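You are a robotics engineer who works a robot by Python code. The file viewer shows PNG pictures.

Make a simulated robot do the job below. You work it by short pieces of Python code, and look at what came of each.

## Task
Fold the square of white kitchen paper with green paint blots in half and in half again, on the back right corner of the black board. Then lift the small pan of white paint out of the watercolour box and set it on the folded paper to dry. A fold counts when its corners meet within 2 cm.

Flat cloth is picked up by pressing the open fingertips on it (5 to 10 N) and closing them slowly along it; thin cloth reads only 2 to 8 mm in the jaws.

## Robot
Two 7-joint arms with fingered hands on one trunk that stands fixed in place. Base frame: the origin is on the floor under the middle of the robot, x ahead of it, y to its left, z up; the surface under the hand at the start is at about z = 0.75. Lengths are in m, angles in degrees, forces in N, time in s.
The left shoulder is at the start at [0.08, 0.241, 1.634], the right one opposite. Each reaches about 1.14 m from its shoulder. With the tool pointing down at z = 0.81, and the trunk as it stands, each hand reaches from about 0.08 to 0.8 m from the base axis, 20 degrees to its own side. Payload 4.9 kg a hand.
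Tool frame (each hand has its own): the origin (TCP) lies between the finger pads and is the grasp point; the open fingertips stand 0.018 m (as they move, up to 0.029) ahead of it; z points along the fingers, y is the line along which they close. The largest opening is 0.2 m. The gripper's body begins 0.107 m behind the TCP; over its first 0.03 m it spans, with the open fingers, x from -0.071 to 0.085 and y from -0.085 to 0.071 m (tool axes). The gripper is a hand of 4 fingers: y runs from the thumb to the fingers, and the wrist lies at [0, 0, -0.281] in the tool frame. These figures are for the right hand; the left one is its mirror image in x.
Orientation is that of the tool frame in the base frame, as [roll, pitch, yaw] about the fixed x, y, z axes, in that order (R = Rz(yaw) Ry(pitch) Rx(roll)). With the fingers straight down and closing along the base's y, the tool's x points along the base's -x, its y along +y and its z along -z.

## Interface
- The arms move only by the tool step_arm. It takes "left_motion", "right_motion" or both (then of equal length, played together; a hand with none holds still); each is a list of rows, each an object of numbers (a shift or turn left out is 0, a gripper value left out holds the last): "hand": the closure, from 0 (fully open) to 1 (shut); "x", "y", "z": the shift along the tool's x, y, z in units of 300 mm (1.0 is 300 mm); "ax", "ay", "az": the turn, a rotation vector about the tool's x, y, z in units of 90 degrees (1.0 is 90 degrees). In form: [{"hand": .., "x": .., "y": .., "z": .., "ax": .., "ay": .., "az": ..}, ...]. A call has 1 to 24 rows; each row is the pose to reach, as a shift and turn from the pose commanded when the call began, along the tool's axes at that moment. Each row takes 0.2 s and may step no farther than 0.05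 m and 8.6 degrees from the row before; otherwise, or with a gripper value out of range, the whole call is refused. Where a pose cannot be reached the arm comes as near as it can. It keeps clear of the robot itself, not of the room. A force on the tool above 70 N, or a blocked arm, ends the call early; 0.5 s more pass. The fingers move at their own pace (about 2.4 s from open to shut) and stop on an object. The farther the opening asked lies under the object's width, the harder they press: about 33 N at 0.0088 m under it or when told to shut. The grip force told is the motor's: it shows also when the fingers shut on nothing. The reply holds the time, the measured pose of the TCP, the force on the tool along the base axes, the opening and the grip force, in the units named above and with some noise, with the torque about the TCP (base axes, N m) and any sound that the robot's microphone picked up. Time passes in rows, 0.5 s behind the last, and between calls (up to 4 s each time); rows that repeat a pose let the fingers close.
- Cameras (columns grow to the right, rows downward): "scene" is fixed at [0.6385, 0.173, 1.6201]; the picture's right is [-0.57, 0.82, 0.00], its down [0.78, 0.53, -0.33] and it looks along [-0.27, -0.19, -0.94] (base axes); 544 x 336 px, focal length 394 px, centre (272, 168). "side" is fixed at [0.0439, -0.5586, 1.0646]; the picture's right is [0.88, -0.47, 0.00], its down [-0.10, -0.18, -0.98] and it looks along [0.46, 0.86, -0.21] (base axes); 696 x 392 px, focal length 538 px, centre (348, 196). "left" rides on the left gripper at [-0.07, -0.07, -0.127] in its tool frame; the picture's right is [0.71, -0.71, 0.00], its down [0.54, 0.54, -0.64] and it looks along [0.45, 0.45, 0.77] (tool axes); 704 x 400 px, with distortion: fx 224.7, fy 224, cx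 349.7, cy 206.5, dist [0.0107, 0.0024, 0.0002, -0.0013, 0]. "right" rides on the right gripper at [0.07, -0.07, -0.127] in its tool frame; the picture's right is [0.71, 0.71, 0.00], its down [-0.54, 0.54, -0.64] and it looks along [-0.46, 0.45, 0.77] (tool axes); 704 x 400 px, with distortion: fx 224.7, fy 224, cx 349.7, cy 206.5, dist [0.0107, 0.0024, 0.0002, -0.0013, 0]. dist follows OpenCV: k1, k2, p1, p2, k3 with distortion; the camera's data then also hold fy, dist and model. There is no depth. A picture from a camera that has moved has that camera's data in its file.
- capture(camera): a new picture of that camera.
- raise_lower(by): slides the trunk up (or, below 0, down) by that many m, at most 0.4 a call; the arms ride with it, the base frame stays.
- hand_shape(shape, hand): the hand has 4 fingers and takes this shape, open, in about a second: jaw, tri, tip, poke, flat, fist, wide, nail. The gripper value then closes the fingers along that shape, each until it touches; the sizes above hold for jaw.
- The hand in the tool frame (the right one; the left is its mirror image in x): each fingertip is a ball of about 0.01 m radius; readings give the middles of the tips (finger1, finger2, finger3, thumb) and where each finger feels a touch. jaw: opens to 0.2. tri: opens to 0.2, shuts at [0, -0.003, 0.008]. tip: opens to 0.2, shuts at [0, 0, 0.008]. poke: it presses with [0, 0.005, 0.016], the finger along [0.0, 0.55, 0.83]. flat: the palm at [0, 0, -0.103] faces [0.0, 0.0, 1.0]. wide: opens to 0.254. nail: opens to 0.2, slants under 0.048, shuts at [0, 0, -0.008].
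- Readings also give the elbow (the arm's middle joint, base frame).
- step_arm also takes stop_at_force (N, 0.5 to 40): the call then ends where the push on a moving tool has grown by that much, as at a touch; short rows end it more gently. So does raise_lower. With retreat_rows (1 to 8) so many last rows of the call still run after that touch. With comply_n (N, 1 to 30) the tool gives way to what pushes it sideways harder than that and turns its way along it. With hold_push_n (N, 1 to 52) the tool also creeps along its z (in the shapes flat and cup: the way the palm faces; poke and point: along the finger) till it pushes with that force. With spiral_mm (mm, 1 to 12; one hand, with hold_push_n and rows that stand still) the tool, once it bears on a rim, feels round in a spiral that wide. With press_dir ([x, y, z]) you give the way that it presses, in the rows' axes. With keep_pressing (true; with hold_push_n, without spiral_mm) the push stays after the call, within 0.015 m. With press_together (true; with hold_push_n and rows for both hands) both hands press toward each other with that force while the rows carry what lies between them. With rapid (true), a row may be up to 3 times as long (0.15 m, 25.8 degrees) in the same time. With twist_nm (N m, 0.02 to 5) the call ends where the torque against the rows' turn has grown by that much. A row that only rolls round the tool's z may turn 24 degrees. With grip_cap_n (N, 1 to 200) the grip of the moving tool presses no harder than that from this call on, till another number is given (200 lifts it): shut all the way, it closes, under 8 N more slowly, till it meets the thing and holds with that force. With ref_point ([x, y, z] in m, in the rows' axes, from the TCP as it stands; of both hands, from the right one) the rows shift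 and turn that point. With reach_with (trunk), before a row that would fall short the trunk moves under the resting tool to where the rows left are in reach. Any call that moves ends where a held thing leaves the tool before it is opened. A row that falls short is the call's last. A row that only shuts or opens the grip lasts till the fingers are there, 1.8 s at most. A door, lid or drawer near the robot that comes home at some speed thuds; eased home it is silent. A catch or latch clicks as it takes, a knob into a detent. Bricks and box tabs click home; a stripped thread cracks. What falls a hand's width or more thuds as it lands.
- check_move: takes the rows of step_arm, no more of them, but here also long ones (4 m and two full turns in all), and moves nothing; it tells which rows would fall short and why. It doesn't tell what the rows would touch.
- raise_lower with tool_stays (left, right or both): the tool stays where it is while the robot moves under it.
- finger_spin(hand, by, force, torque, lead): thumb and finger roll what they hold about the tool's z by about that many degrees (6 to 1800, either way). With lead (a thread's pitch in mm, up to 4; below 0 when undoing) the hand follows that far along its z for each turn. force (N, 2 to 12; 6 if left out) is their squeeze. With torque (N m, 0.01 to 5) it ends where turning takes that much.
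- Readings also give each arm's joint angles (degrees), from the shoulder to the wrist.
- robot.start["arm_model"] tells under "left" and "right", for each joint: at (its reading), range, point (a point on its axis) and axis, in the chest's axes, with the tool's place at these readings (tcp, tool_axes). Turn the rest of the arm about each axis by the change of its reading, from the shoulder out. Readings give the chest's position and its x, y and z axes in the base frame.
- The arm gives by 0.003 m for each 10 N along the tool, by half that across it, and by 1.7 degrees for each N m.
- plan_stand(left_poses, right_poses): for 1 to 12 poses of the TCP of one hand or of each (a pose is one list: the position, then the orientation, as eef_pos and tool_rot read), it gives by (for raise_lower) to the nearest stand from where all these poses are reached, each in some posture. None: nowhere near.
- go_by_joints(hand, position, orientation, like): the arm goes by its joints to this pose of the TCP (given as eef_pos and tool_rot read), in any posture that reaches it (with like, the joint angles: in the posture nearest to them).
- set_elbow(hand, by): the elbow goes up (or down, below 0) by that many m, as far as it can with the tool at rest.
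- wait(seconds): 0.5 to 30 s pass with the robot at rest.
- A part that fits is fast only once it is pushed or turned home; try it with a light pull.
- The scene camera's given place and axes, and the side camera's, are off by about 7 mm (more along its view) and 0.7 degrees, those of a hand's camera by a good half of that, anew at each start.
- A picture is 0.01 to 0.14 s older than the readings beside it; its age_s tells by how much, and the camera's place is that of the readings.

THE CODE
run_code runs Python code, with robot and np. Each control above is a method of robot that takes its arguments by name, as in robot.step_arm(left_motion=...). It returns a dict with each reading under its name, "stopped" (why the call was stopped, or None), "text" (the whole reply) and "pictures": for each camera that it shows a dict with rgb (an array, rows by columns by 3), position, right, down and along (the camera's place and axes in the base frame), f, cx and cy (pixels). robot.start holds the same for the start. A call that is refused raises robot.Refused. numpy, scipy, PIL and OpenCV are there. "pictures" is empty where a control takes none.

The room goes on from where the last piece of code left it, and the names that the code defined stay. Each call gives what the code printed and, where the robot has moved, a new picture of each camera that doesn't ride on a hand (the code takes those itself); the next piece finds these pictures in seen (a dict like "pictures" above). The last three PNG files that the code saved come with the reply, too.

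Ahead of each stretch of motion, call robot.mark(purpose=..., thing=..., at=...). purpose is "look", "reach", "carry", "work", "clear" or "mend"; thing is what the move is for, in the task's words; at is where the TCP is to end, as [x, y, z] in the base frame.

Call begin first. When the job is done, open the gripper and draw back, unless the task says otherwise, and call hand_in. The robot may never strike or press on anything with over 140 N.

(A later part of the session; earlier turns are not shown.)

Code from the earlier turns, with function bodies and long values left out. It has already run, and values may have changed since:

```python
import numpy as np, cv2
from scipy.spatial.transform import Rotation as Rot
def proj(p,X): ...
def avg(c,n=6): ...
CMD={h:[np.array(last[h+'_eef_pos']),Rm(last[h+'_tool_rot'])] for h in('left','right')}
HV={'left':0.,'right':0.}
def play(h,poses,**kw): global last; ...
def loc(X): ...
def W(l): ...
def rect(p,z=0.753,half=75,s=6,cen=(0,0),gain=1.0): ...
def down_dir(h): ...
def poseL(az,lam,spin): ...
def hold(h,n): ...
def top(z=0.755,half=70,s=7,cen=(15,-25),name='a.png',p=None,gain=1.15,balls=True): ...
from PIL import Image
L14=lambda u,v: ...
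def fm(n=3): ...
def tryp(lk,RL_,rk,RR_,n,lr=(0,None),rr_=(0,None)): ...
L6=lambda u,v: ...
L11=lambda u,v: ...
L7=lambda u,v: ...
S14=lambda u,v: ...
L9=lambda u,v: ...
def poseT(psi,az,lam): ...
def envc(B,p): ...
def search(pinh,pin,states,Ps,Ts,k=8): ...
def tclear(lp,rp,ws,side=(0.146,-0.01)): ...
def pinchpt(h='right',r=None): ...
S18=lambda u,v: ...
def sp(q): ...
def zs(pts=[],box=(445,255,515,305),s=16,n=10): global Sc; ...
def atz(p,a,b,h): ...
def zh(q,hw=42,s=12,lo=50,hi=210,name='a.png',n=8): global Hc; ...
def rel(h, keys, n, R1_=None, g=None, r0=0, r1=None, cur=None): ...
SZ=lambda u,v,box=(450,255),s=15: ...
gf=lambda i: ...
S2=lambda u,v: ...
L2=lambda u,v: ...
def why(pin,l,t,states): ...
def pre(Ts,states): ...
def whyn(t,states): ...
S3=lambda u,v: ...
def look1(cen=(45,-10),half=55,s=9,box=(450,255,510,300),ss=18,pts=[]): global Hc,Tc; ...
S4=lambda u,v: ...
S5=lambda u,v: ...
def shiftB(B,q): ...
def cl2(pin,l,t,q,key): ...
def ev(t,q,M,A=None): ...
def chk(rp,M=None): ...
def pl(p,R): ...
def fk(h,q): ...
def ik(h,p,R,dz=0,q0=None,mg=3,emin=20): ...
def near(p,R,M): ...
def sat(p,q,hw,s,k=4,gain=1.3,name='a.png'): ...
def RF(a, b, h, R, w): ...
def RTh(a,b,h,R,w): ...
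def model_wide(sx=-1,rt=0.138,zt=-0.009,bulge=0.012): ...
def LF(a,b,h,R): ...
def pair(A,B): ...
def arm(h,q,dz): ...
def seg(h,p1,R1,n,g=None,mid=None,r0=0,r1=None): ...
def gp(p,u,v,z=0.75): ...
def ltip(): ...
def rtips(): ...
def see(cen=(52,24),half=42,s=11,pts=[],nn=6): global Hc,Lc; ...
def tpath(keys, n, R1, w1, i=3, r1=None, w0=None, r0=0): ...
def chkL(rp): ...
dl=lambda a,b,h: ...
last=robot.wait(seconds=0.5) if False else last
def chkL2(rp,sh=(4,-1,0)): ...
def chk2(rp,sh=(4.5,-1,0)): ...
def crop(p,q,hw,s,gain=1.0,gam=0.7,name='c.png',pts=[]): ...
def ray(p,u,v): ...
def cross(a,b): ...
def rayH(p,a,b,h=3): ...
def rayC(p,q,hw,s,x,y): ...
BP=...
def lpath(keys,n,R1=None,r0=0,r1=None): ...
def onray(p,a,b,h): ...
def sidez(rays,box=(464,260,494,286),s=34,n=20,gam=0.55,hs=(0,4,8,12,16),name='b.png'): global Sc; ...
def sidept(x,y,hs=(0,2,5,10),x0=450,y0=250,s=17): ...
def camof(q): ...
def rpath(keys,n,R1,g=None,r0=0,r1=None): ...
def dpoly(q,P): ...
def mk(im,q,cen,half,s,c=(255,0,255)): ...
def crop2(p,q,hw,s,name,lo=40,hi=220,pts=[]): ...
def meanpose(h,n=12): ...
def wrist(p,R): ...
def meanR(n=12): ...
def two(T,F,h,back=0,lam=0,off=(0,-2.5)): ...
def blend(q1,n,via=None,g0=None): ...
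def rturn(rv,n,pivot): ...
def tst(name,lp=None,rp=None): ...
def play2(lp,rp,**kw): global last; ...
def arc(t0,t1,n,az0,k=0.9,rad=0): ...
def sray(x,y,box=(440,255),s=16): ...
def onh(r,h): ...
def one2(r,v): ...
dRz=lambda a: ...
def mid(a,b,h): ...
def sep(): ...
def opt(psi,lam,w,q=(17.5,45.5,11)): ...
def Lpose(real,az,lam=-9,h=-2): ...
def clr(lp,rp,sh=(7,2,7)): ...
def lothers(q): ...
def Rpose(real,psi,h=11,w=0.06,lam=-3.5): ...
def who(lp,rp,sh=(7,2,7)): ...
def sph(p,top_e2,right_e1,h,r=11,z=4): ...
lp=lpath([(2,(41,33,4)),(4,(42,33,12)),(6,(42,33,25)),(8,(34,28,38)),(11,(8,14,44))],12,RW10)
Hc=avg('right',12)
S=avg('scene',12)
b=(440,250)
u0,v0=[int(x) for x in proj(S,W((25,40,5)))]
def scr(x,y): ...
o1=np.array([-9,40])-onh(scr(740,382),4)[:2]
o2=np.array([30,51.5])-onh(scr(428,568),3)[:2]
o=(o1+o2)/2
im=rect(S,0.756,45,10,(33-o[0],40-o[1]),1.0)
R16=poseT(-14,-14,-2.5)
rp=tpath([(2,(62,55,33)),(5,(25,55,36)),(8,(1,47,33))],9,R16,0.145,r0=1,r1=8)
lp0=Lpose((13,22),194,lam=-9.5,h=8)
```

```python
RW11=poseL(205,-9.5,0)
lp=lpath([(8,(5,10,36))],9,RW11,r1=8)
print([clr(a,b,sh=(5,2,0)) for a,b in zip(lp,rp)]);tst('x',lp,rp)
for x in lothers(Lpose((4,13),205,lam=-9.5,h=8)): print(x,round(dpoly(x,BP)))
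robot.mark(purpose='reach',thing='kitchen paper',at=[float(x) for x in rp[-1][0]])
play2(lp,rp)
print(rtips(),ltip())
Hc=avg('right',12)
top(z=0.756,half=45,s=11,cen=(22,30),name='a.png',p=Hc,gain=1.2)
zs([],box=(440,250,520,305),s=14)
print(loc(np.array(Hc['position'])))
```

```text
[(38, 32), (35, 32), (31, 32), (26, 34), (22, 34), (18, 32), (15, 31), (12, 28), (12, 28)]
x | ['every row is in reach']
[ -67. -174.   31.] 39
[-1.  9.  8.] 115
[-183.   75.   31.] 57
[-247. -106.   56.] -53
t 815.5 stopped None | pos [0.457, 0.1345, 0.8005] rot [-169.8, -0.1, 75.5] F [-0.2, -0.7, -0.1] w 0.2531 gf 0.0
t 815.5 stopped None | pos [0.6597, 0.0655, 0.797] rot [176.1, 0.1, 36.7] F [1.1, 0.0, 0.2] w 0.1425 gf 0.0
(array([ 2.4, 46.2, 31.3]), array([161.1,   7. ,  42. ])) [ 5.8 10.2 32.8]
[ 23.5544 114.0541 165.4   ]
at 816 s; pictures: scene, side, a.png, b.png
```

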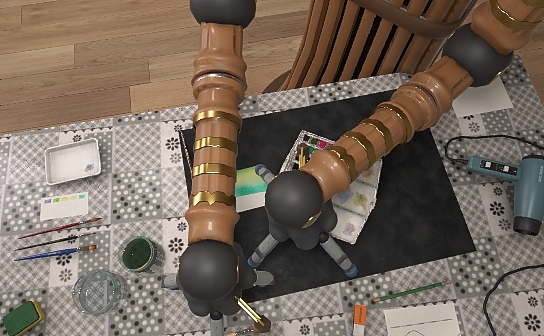

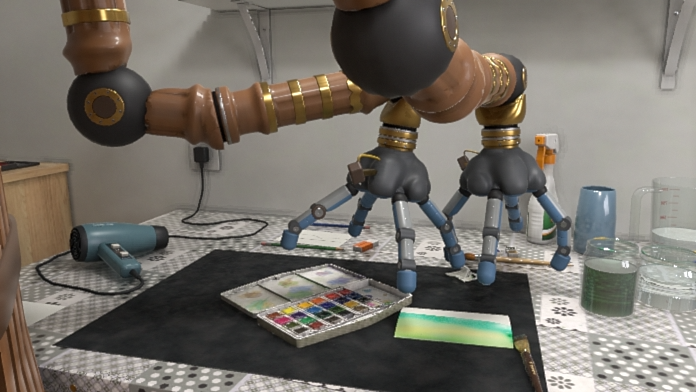

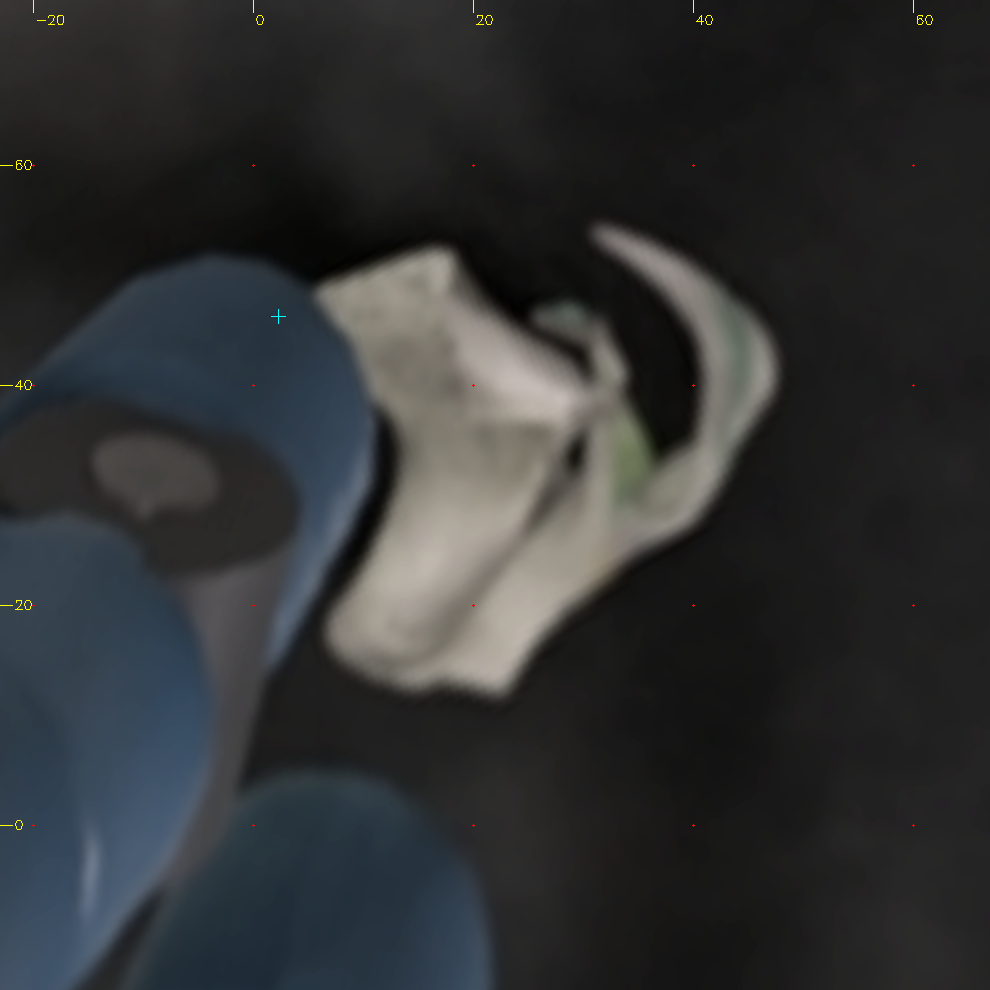

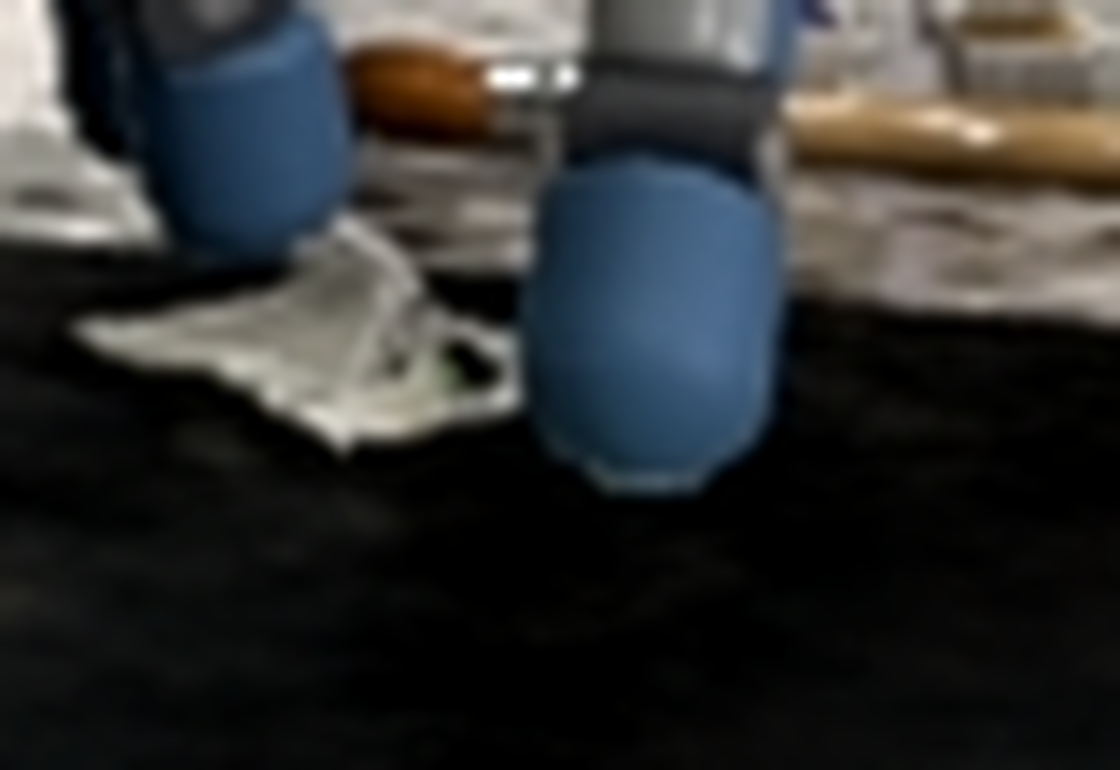

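```python
lp=lpath([(3,(5.8,16,20)),(5,(5.8,17.6,11)),(8,(3.6,16.6,-2.5))],9,RW11)
robot.mark(purpose='work',thing='kitchen paper',at=[float(x) for x in lp[-1][0]])
play('left',lp)
print(ltip())
Hc=avg('right',8)
top(z=0.756,half=45,s=11,cen=(22,30),name='a.png',p=Hc,gain=1.2)
zs([],box=(440,250,520,305),s=14)
```

```text
t 817.8 stopped None | pos [0.4621, 0.1397, 0.7689] rot [-172.8, -0.1, 75.2] F [-1.7, 0.8, 11.6] w 0.2534 gf 0.0
[ 9.  17.3  9.5]
at 818 s; pictures: scene, side, a.png, b.png
```

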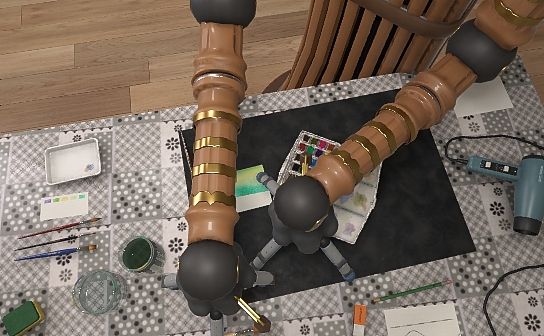

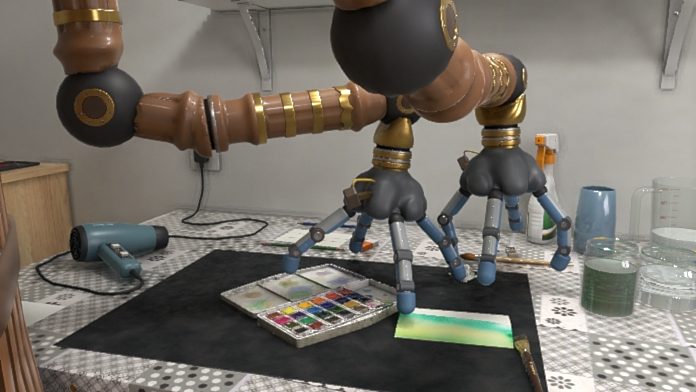

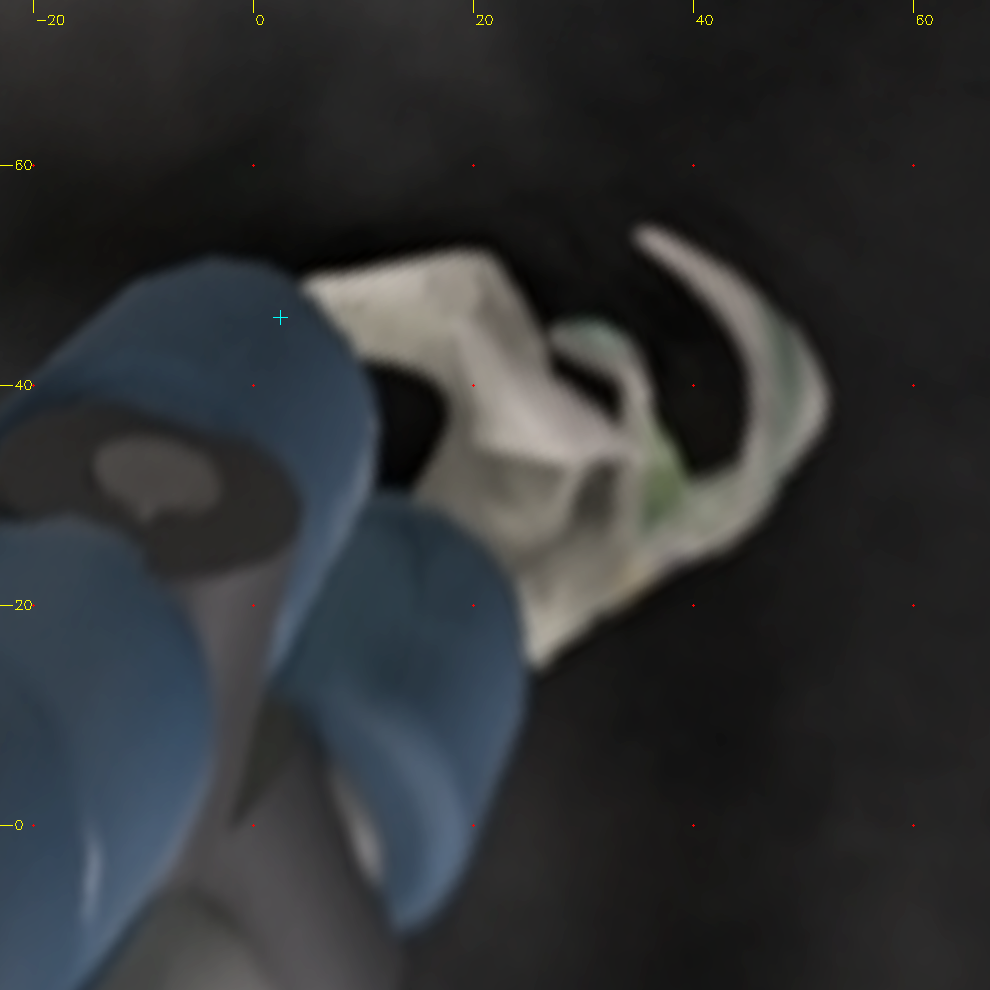

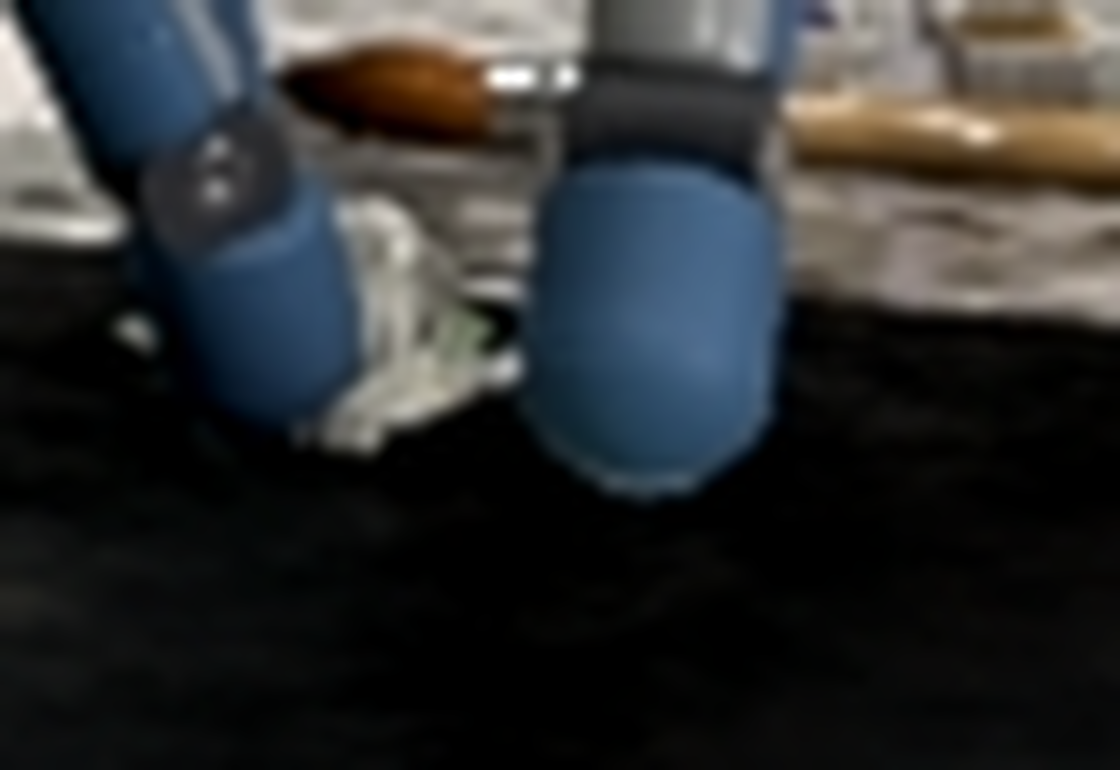

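```python
p0,R0=CMD['right']
rp=[(p0+dl(*q),R0,None) for q in [(3,-0.5,-1),(7,-1,-3),(11,-1.5,-5),(15,-1.5,-8),(18,-1.5,-11),(20,-1.5,-14),(21.5,-1.3,-17),(22,-1,-19),(22,-1,-19)]]
print(chk2(rp,sh=(5,2,0)))
robot.mark(purpose='work',thing='kitchen paper',at=[float(x) for x in rp[-1][0]])
play('right',rp)
print(rtips())
Hc=avg('right',8)
top(z=0.756,half=45,s=11,cen=(22,30),name='a.png',p=Hc,gain=1.2)
zs([],box=(440,250,520,305),s=14)
```

```text
[(7, 26), (6, 23), (6, 20), (7, 18), (8, 17), (8, 17), (9, 17), (9, 18), (9, 18)]
t 820.0 stopped None | pos [0.6757, 0.0492, 0.7777] rot [176.1, 0.1, 36.7] F [0.0, -0.7, -0.3] w 0.1425 gf 0.0
(array([25.1, 43.8, 12. ]), array([183.8,   4.5,  22.7]))
at 820 s; pictures: scene, side, a.png, b.png
```

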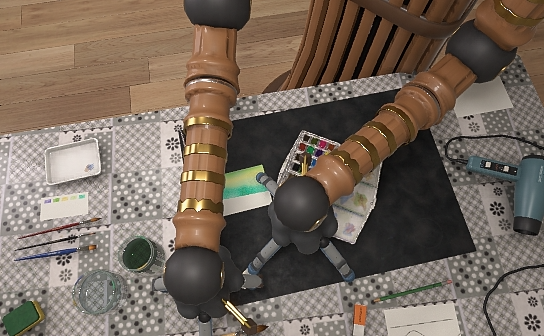

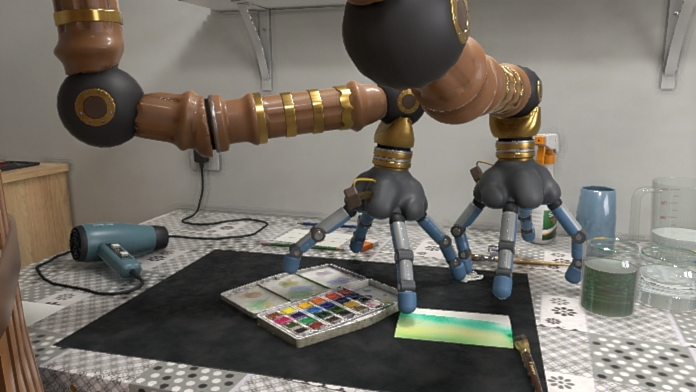

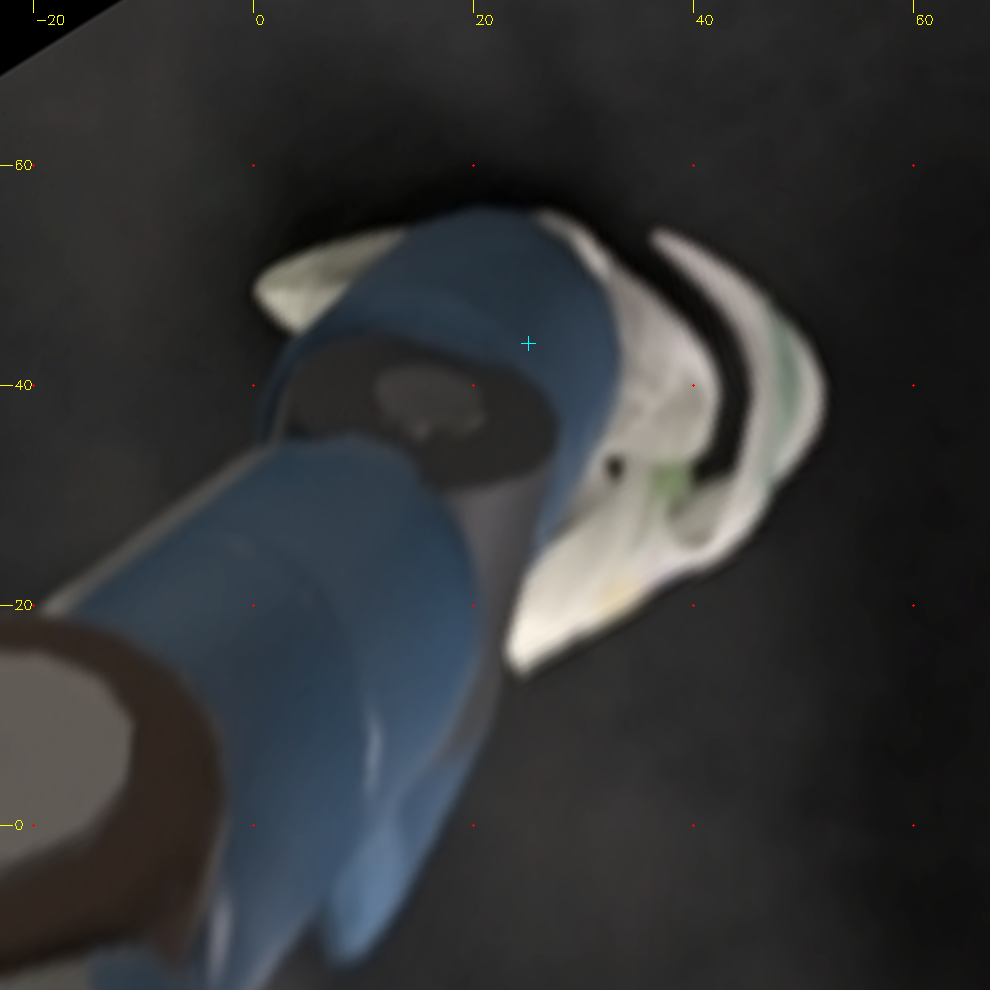

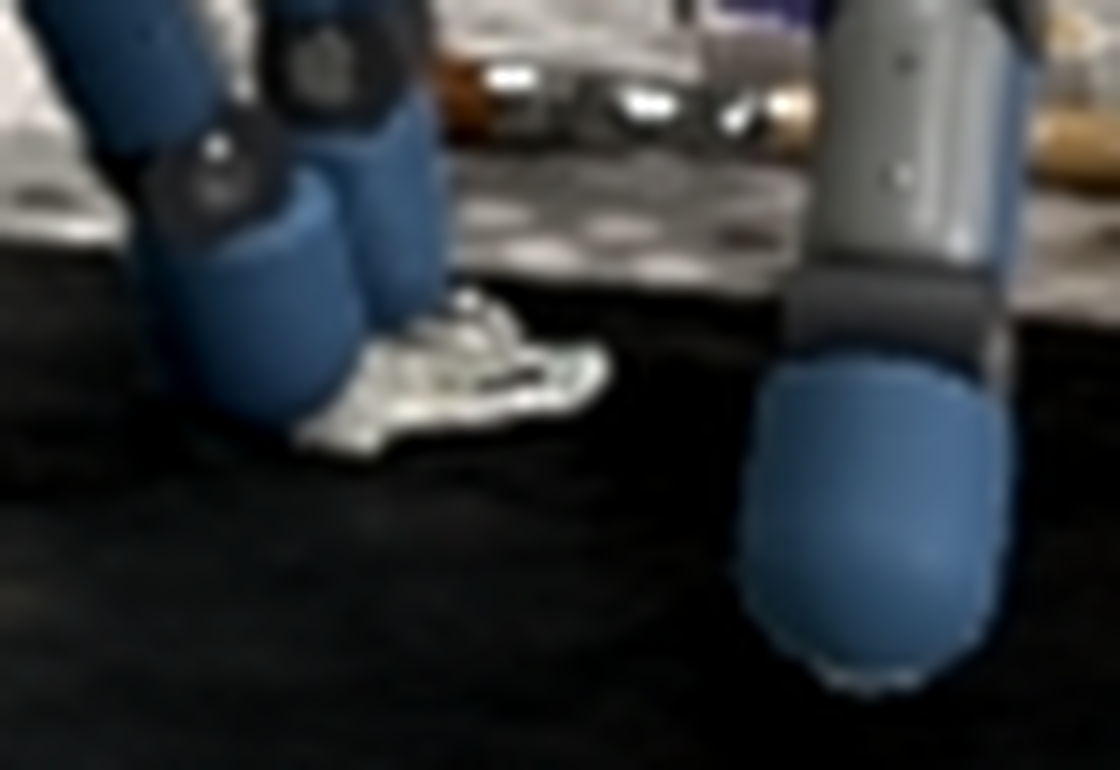

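```python
play('right',hold('right',6),hold_push_n=16,press_dir=down_dir('right'),keep_pressing=True)
print(rtips(),ltip())
Hc=avg('right',6)
top(z=0.756,half=45,s=11,cen=(22,30),name='c.png',p=Hc,gain=1.2)
d=np.array([np.cos(np.radians(235)),np.sin(np.radians(235))]);q0=np.array([3.6,16.6])
lp=lpath([(2,(*(q0+d*1),-4)),(9,(*(q0+d*14),-5))],11,RW11)
robot.mark(purpose='work',thing='kitchen paper',at=[float(x) for x in lp[-1][0]])
play('left',lp)
print(rtips(),ltip(),last['right_ft_force'])
Hc=avg('right',8)
top(z=0.756,half=45,s=11,cen=(22,30),name='a.png',p=Hc,gain=1.2)
zs([],box=(440,250,520,305),s=14)
```

```text
t 821.7 stopped None | pos [0.6759, 0.0526, 0.7725] rot [178.1, -0.1, 37.1] F [-1.2, -2.3, 16.0] w 0.1447 gf 0.0
(array([22.5, 46.1,  9.7]), array([181.8,   7.9,  14.6])) [ 7.  18.7  6.9]
t 824.0 stopped None | pos [0.4512, 0.1368, 0.7678] rot [-172.9, -0.4, 76.0] F [6.4, 1.1, 10.6] w 0.2534 gf 0.1
(array([21.7, 47.4, 10.9]), array([181.9,   8.4,  14.2])) [-0.5  9.2  6.7] [-1.9, -2.3, 14.8]
at 824 s; pictures: scene, side, c.png, a.png, b.png
```

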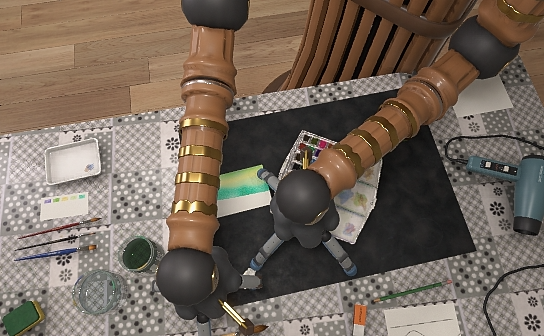

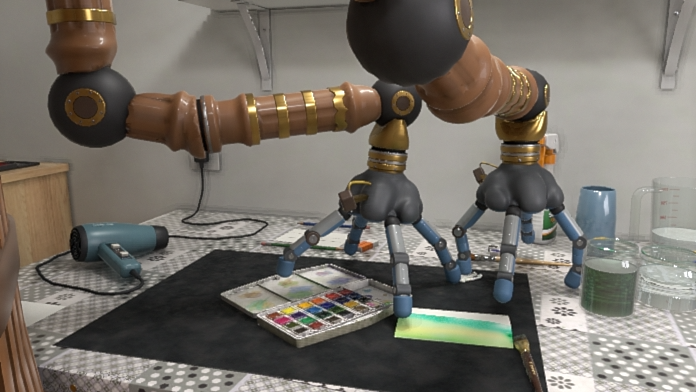

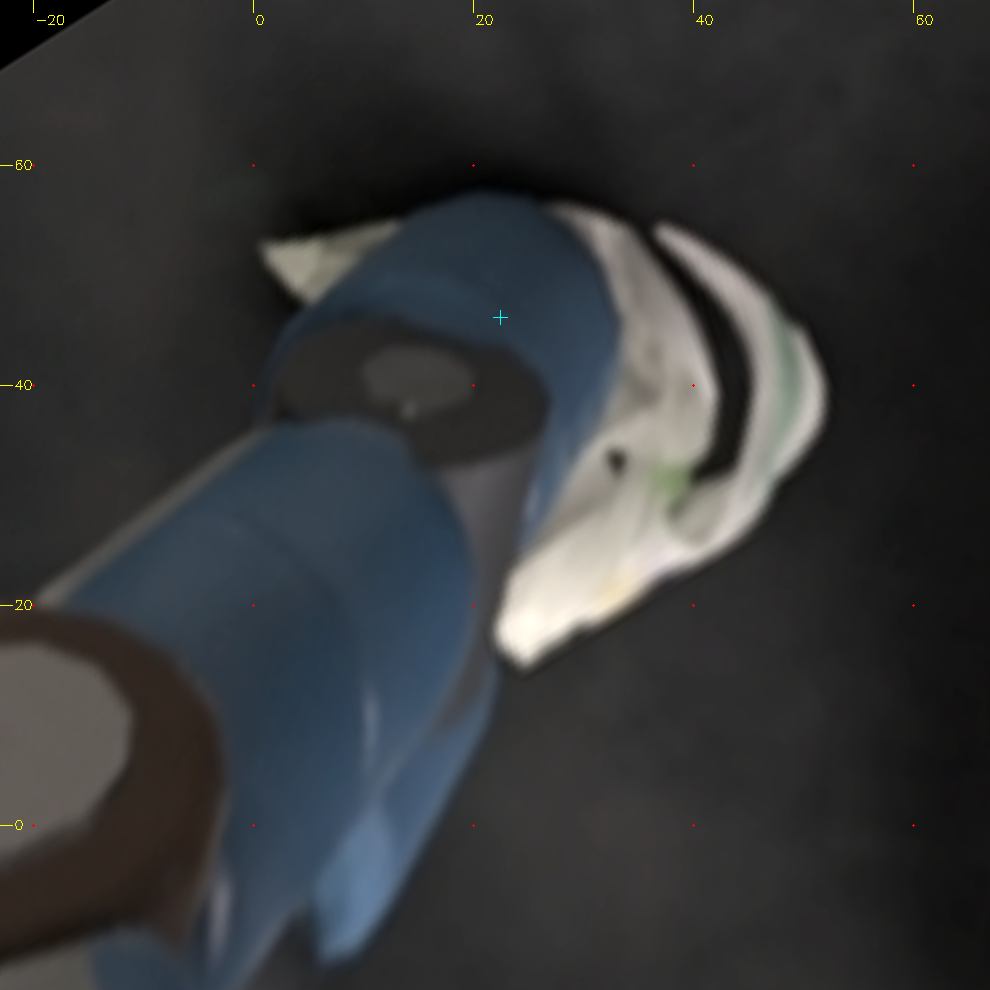

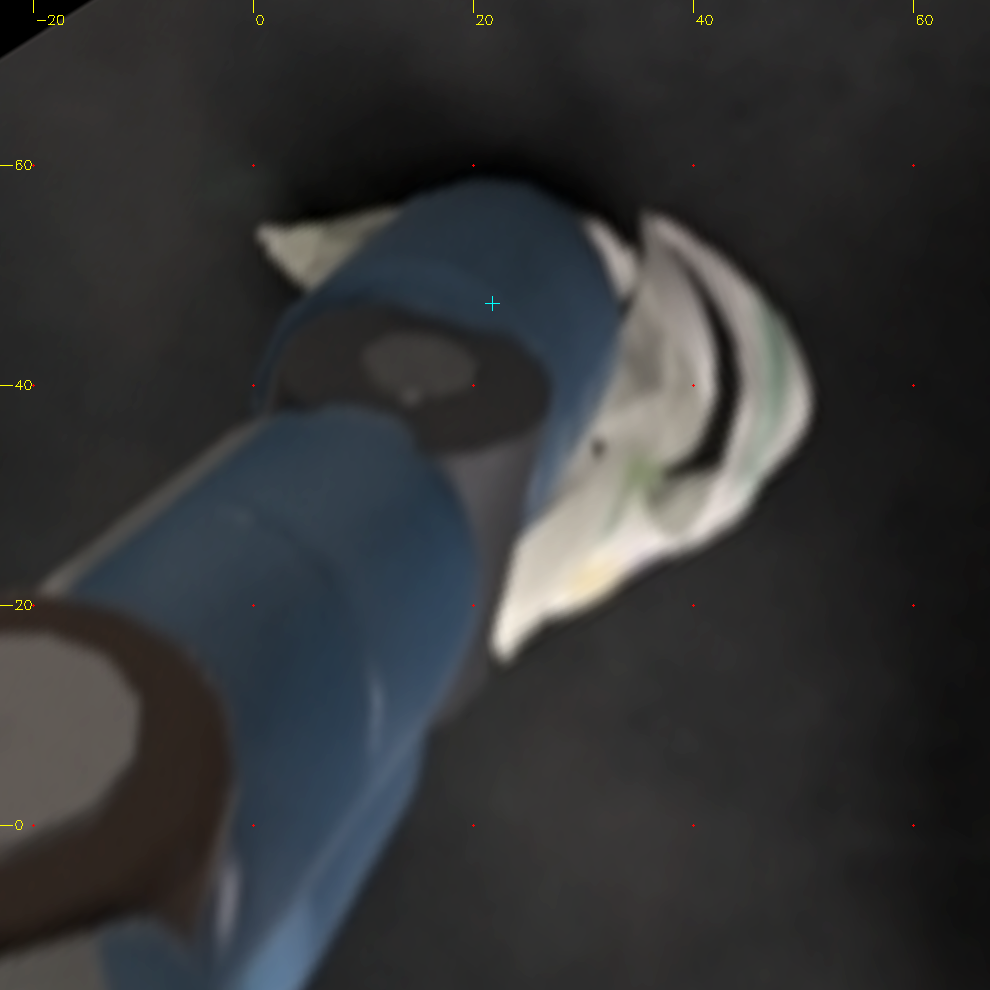

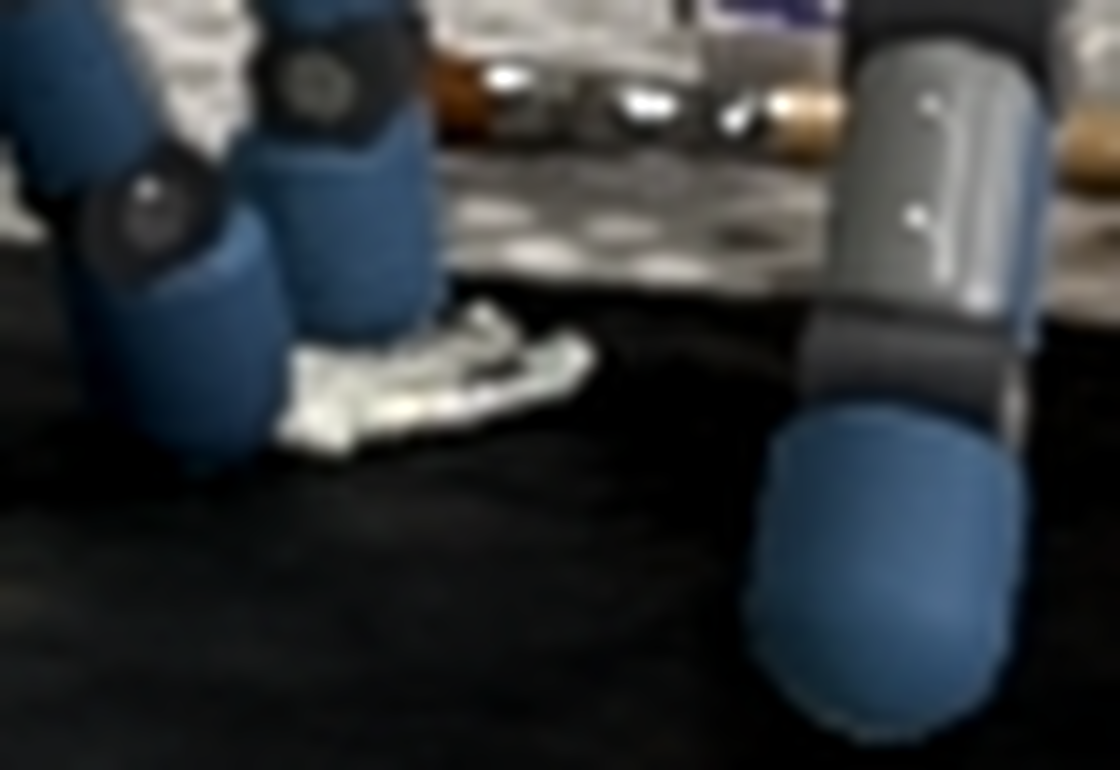

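```python
Lc=avg('left',10)
top(z=0.754,half=45,s=10,cen=(15,25),name='a.png',p=Lc,gain=1.3)
S=avg('scene',12)
crop2(S,(15,25,5),26,18,'c.png',lo=40,hi=240)
```

```text
at 824 s; pictures: a.png, c.png
```

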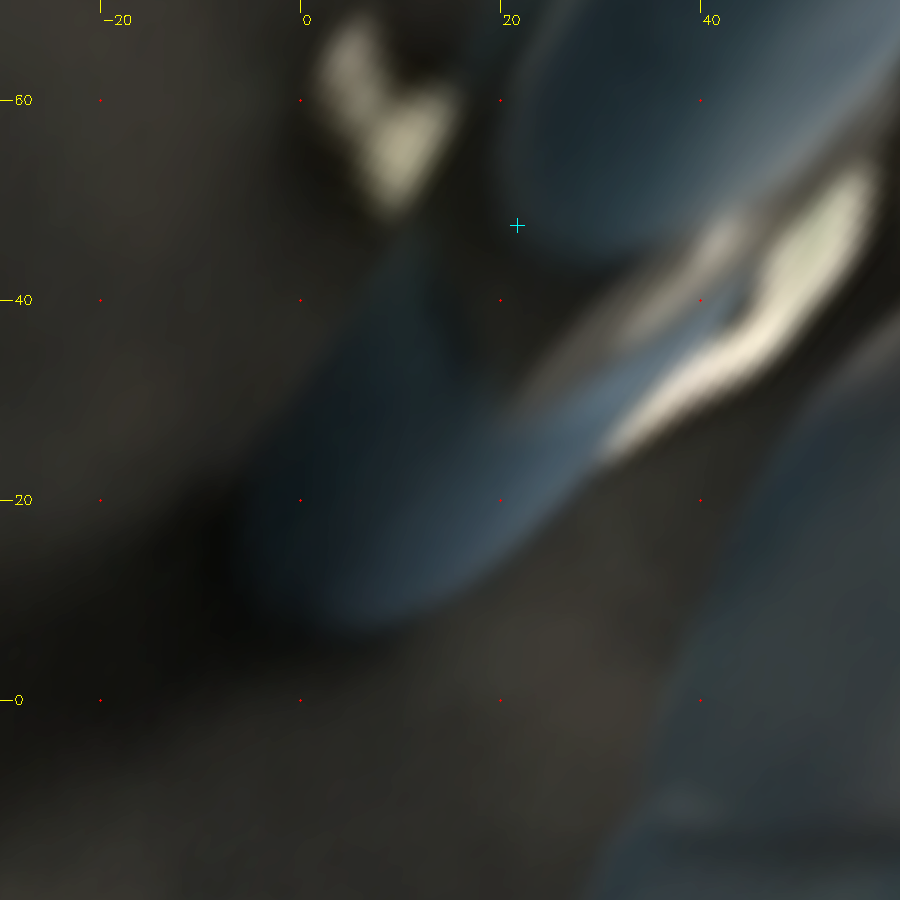

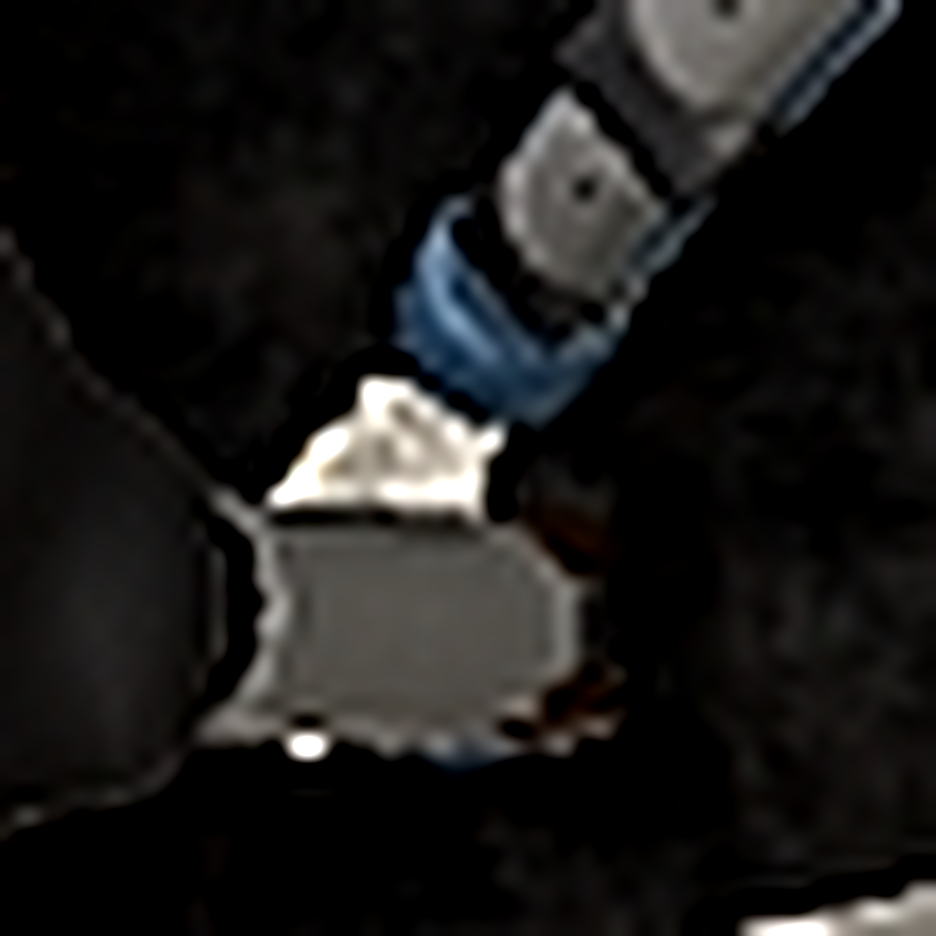

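```python
q1=q0+d*14
lp=lpath([(2,(q1[0]+1,q1[1]+1,3)),(4,(q1[0]+2,q1[1]+2,12)),(6,(q1[0]+1,q1[1]+3,24)),(9,(-22,22,32)),(11,(-28,36,30))],12,RW11)
cur=(CMD['right'][0],CMD['right'][1],HV['right'])
print([clr(a,cur,sh=(5,2,0))[0] for a in lp])
for x in lothers(lp[-1]): print(x,round(dpoly(x,BP)))
robot.mark(purpose='reach',thing='kitchen paper',at=[float(x) for x in lp[-1][0]])
play('left',lp)
print(rtips(),ltip(),last['right_ft_force'])
Hc=avg('right',8)
top(z=0.756,half=45,s=11,cen=(22,30),name='a.png',p=Hc,gain=1.2)
zs([],box=(440,250,520,305),s=14)
S=avg('scene',12)
im=rect(S,0.756,45,10,(22,30),1.0);Image.fromarray(im).save('c.png')
```

```text
[22, 21, 20, 19, 19, 19, 17, 15, 14, 13, 11, 11]
[ -93. -146.   53.] 2
[-27.  36.  29.] 120
[-209.  103.   53.] 81
[-272.  -78.   78.] -16
t 826.9 stopped None | pos [0.4495, 0.1758, 0.7959] rot [-169.9, 0.0, 75.5] F [0.3, -0.1, -1.0] w 0.2531 gf 0.1
(array([23.2, 48.7, 10.8]), array([182.6,   8.2,  14.6])) [-27.8  36.3  27.6] [-0.9, -0.1, 14.9]
at 827 s; pictures: scene, side, a.png, b.png, c.png
```

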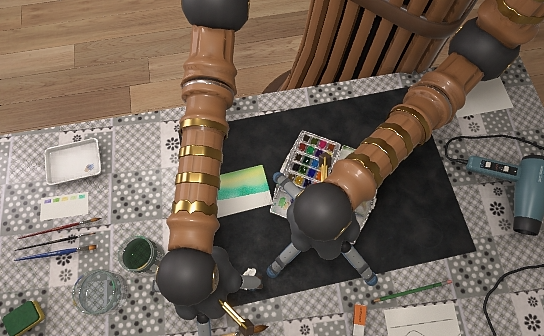

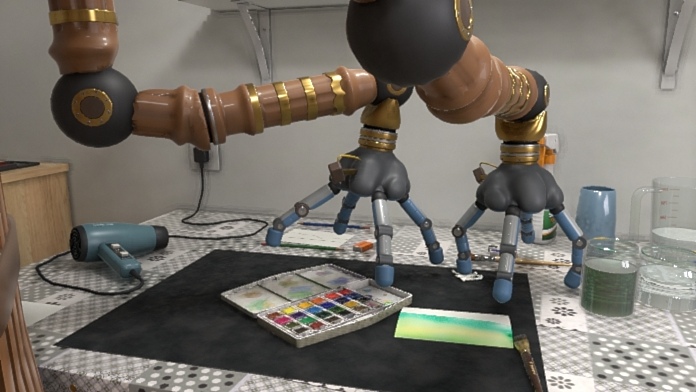

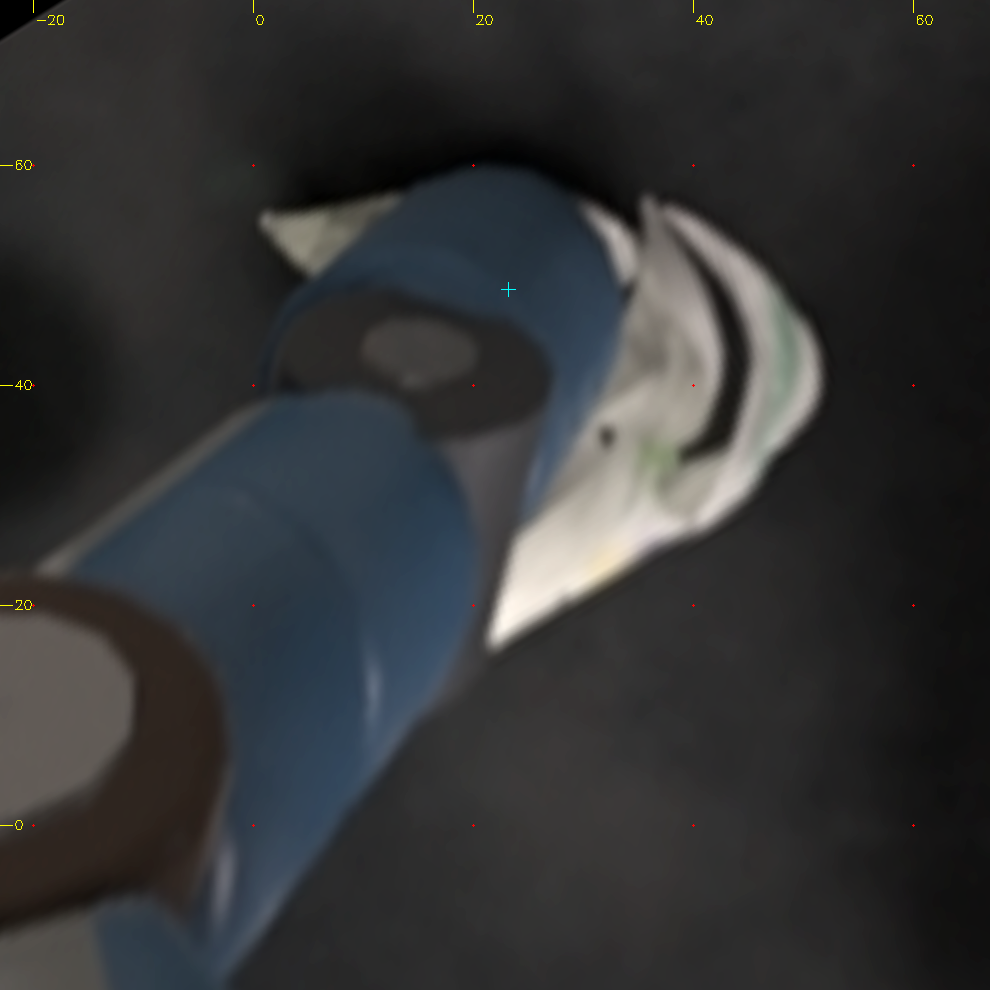

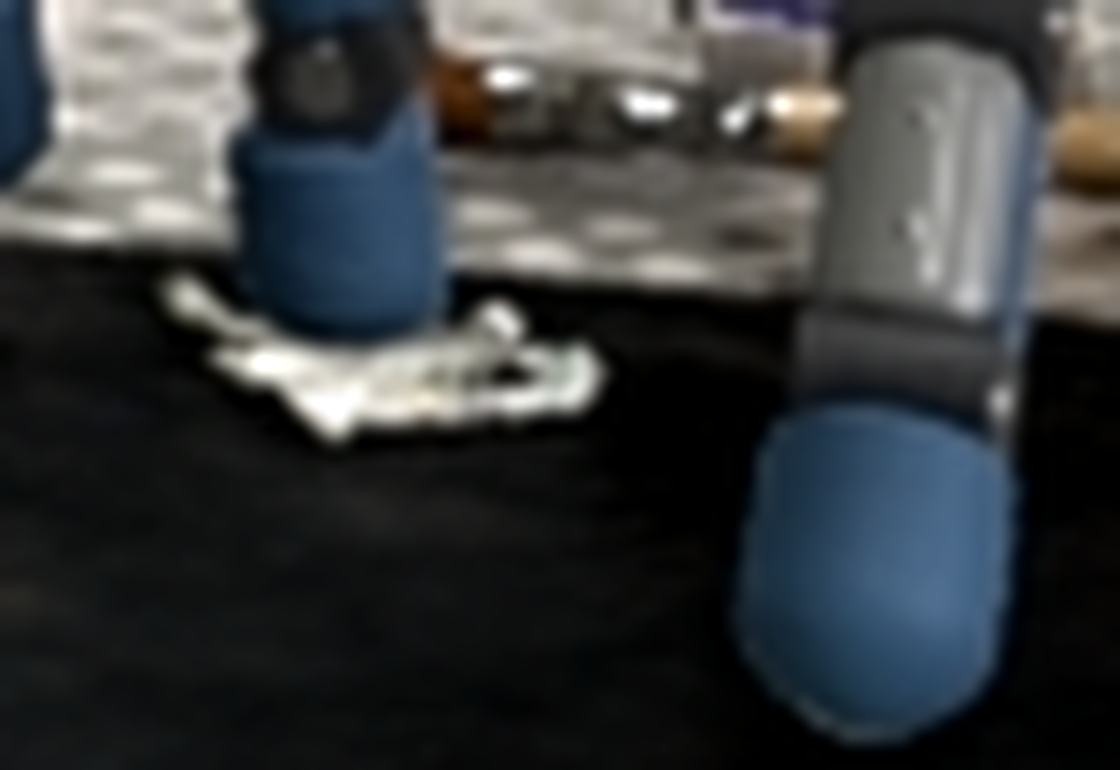

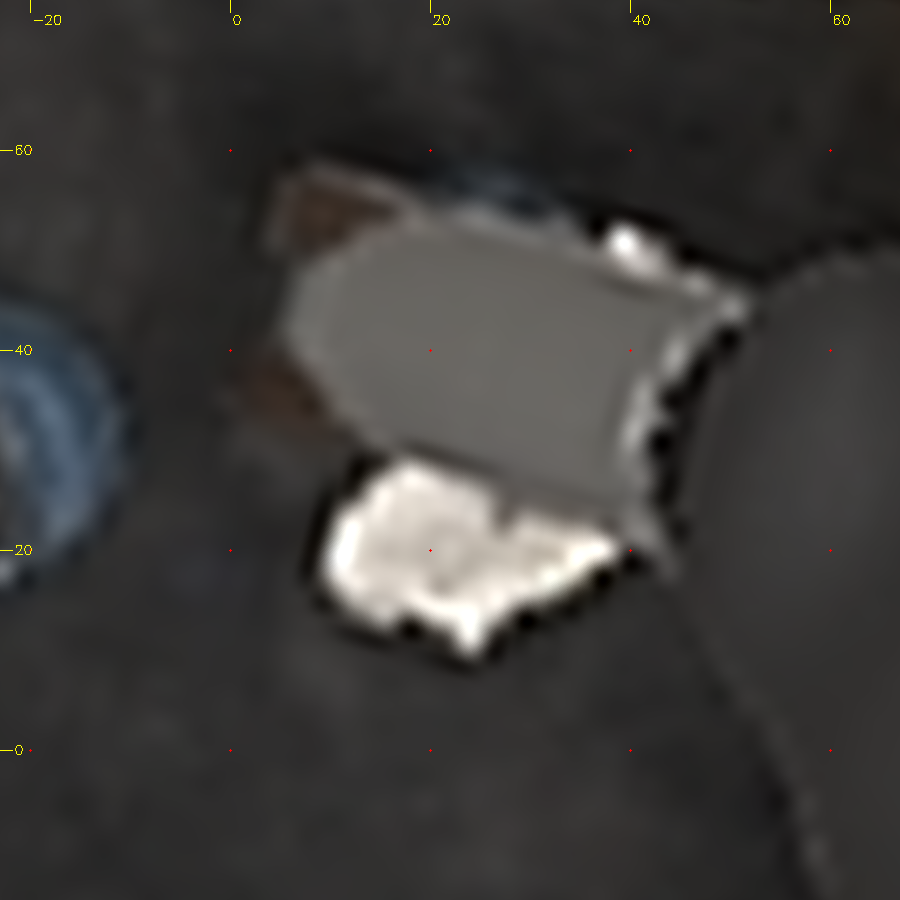

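```python
p0,R0=CMD['right']
rp=[(p0+dl(0.5,-1,h),R16,None) for h in (2,4,7,11,16,22)]
CMDs=CMD['right'];
goal=Rpose((62,17),-18,h=38,w=0.06,lam=-3)
from scipy.interpolate import PchipInterpolator as PI
def seg(a,b,n,g0):
    rv=Rot.from_matrix(b[1]@a[1].T).as_rotvec();o=[]
    for j in range(1,n+1):
        t=j/n;t=0.5*t+0.5*(3*t*t-2*t**3);o.append((a[0]+(b[0]-a[0])*t,Rot.from_rotvec(rv*t).as_matrix()@a[1],g0+(b[2]-g0)*t))
    return o
rp+=seg((rp[-1][0]+dl(0,0,4),R16),goal,7,HV['right'])+[goal]
print(chk2(rp,sh=(5,2,0)));tst('x',rp=rp)
robot.mark(purpose='clear',thing='kitchen paper',at=[float(x) for x in rp[-1][0]])
play('right',rp)
print(rtips())
Hc=avg('right',14);HB4=Hc
top(z=0.756,half=45,s=11,cen=(22,35),name='a.png',p=Hc,gain=1.15)
zs([],box=(440,250,520,305),s=14)
S=avg('scene',12)
im=rect(S,0.756,45,10,(22,35),1.0);Image.fromarray(im).save('c.png')
print(loc(np.array(Hc['position'])))
```

```text
[(11, 19), (11, 19), (11, 19), (11, 19), (11, 18), (11, 18), (14, 18), (18, 19), (24, 20), (31, 21), (38, 22), (44, 23), (48, 25), (48, 25)]
x | ['every row is in reach']
t 830.1 stopped None | pos [0.657, 0.0348, 0.7929] rot [175.2, 0.4, 32.5] F [0.3, -0.2, 0.7] w 0.0631 gf 5.0
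(array([61.6, 14.1, 30.5]), array([135.9, -10.6,  37.2]))
[ 45.5272  92.756  159.6   ]
at 830 s; pictures: scene, side, a.png, b.png, c.png
```

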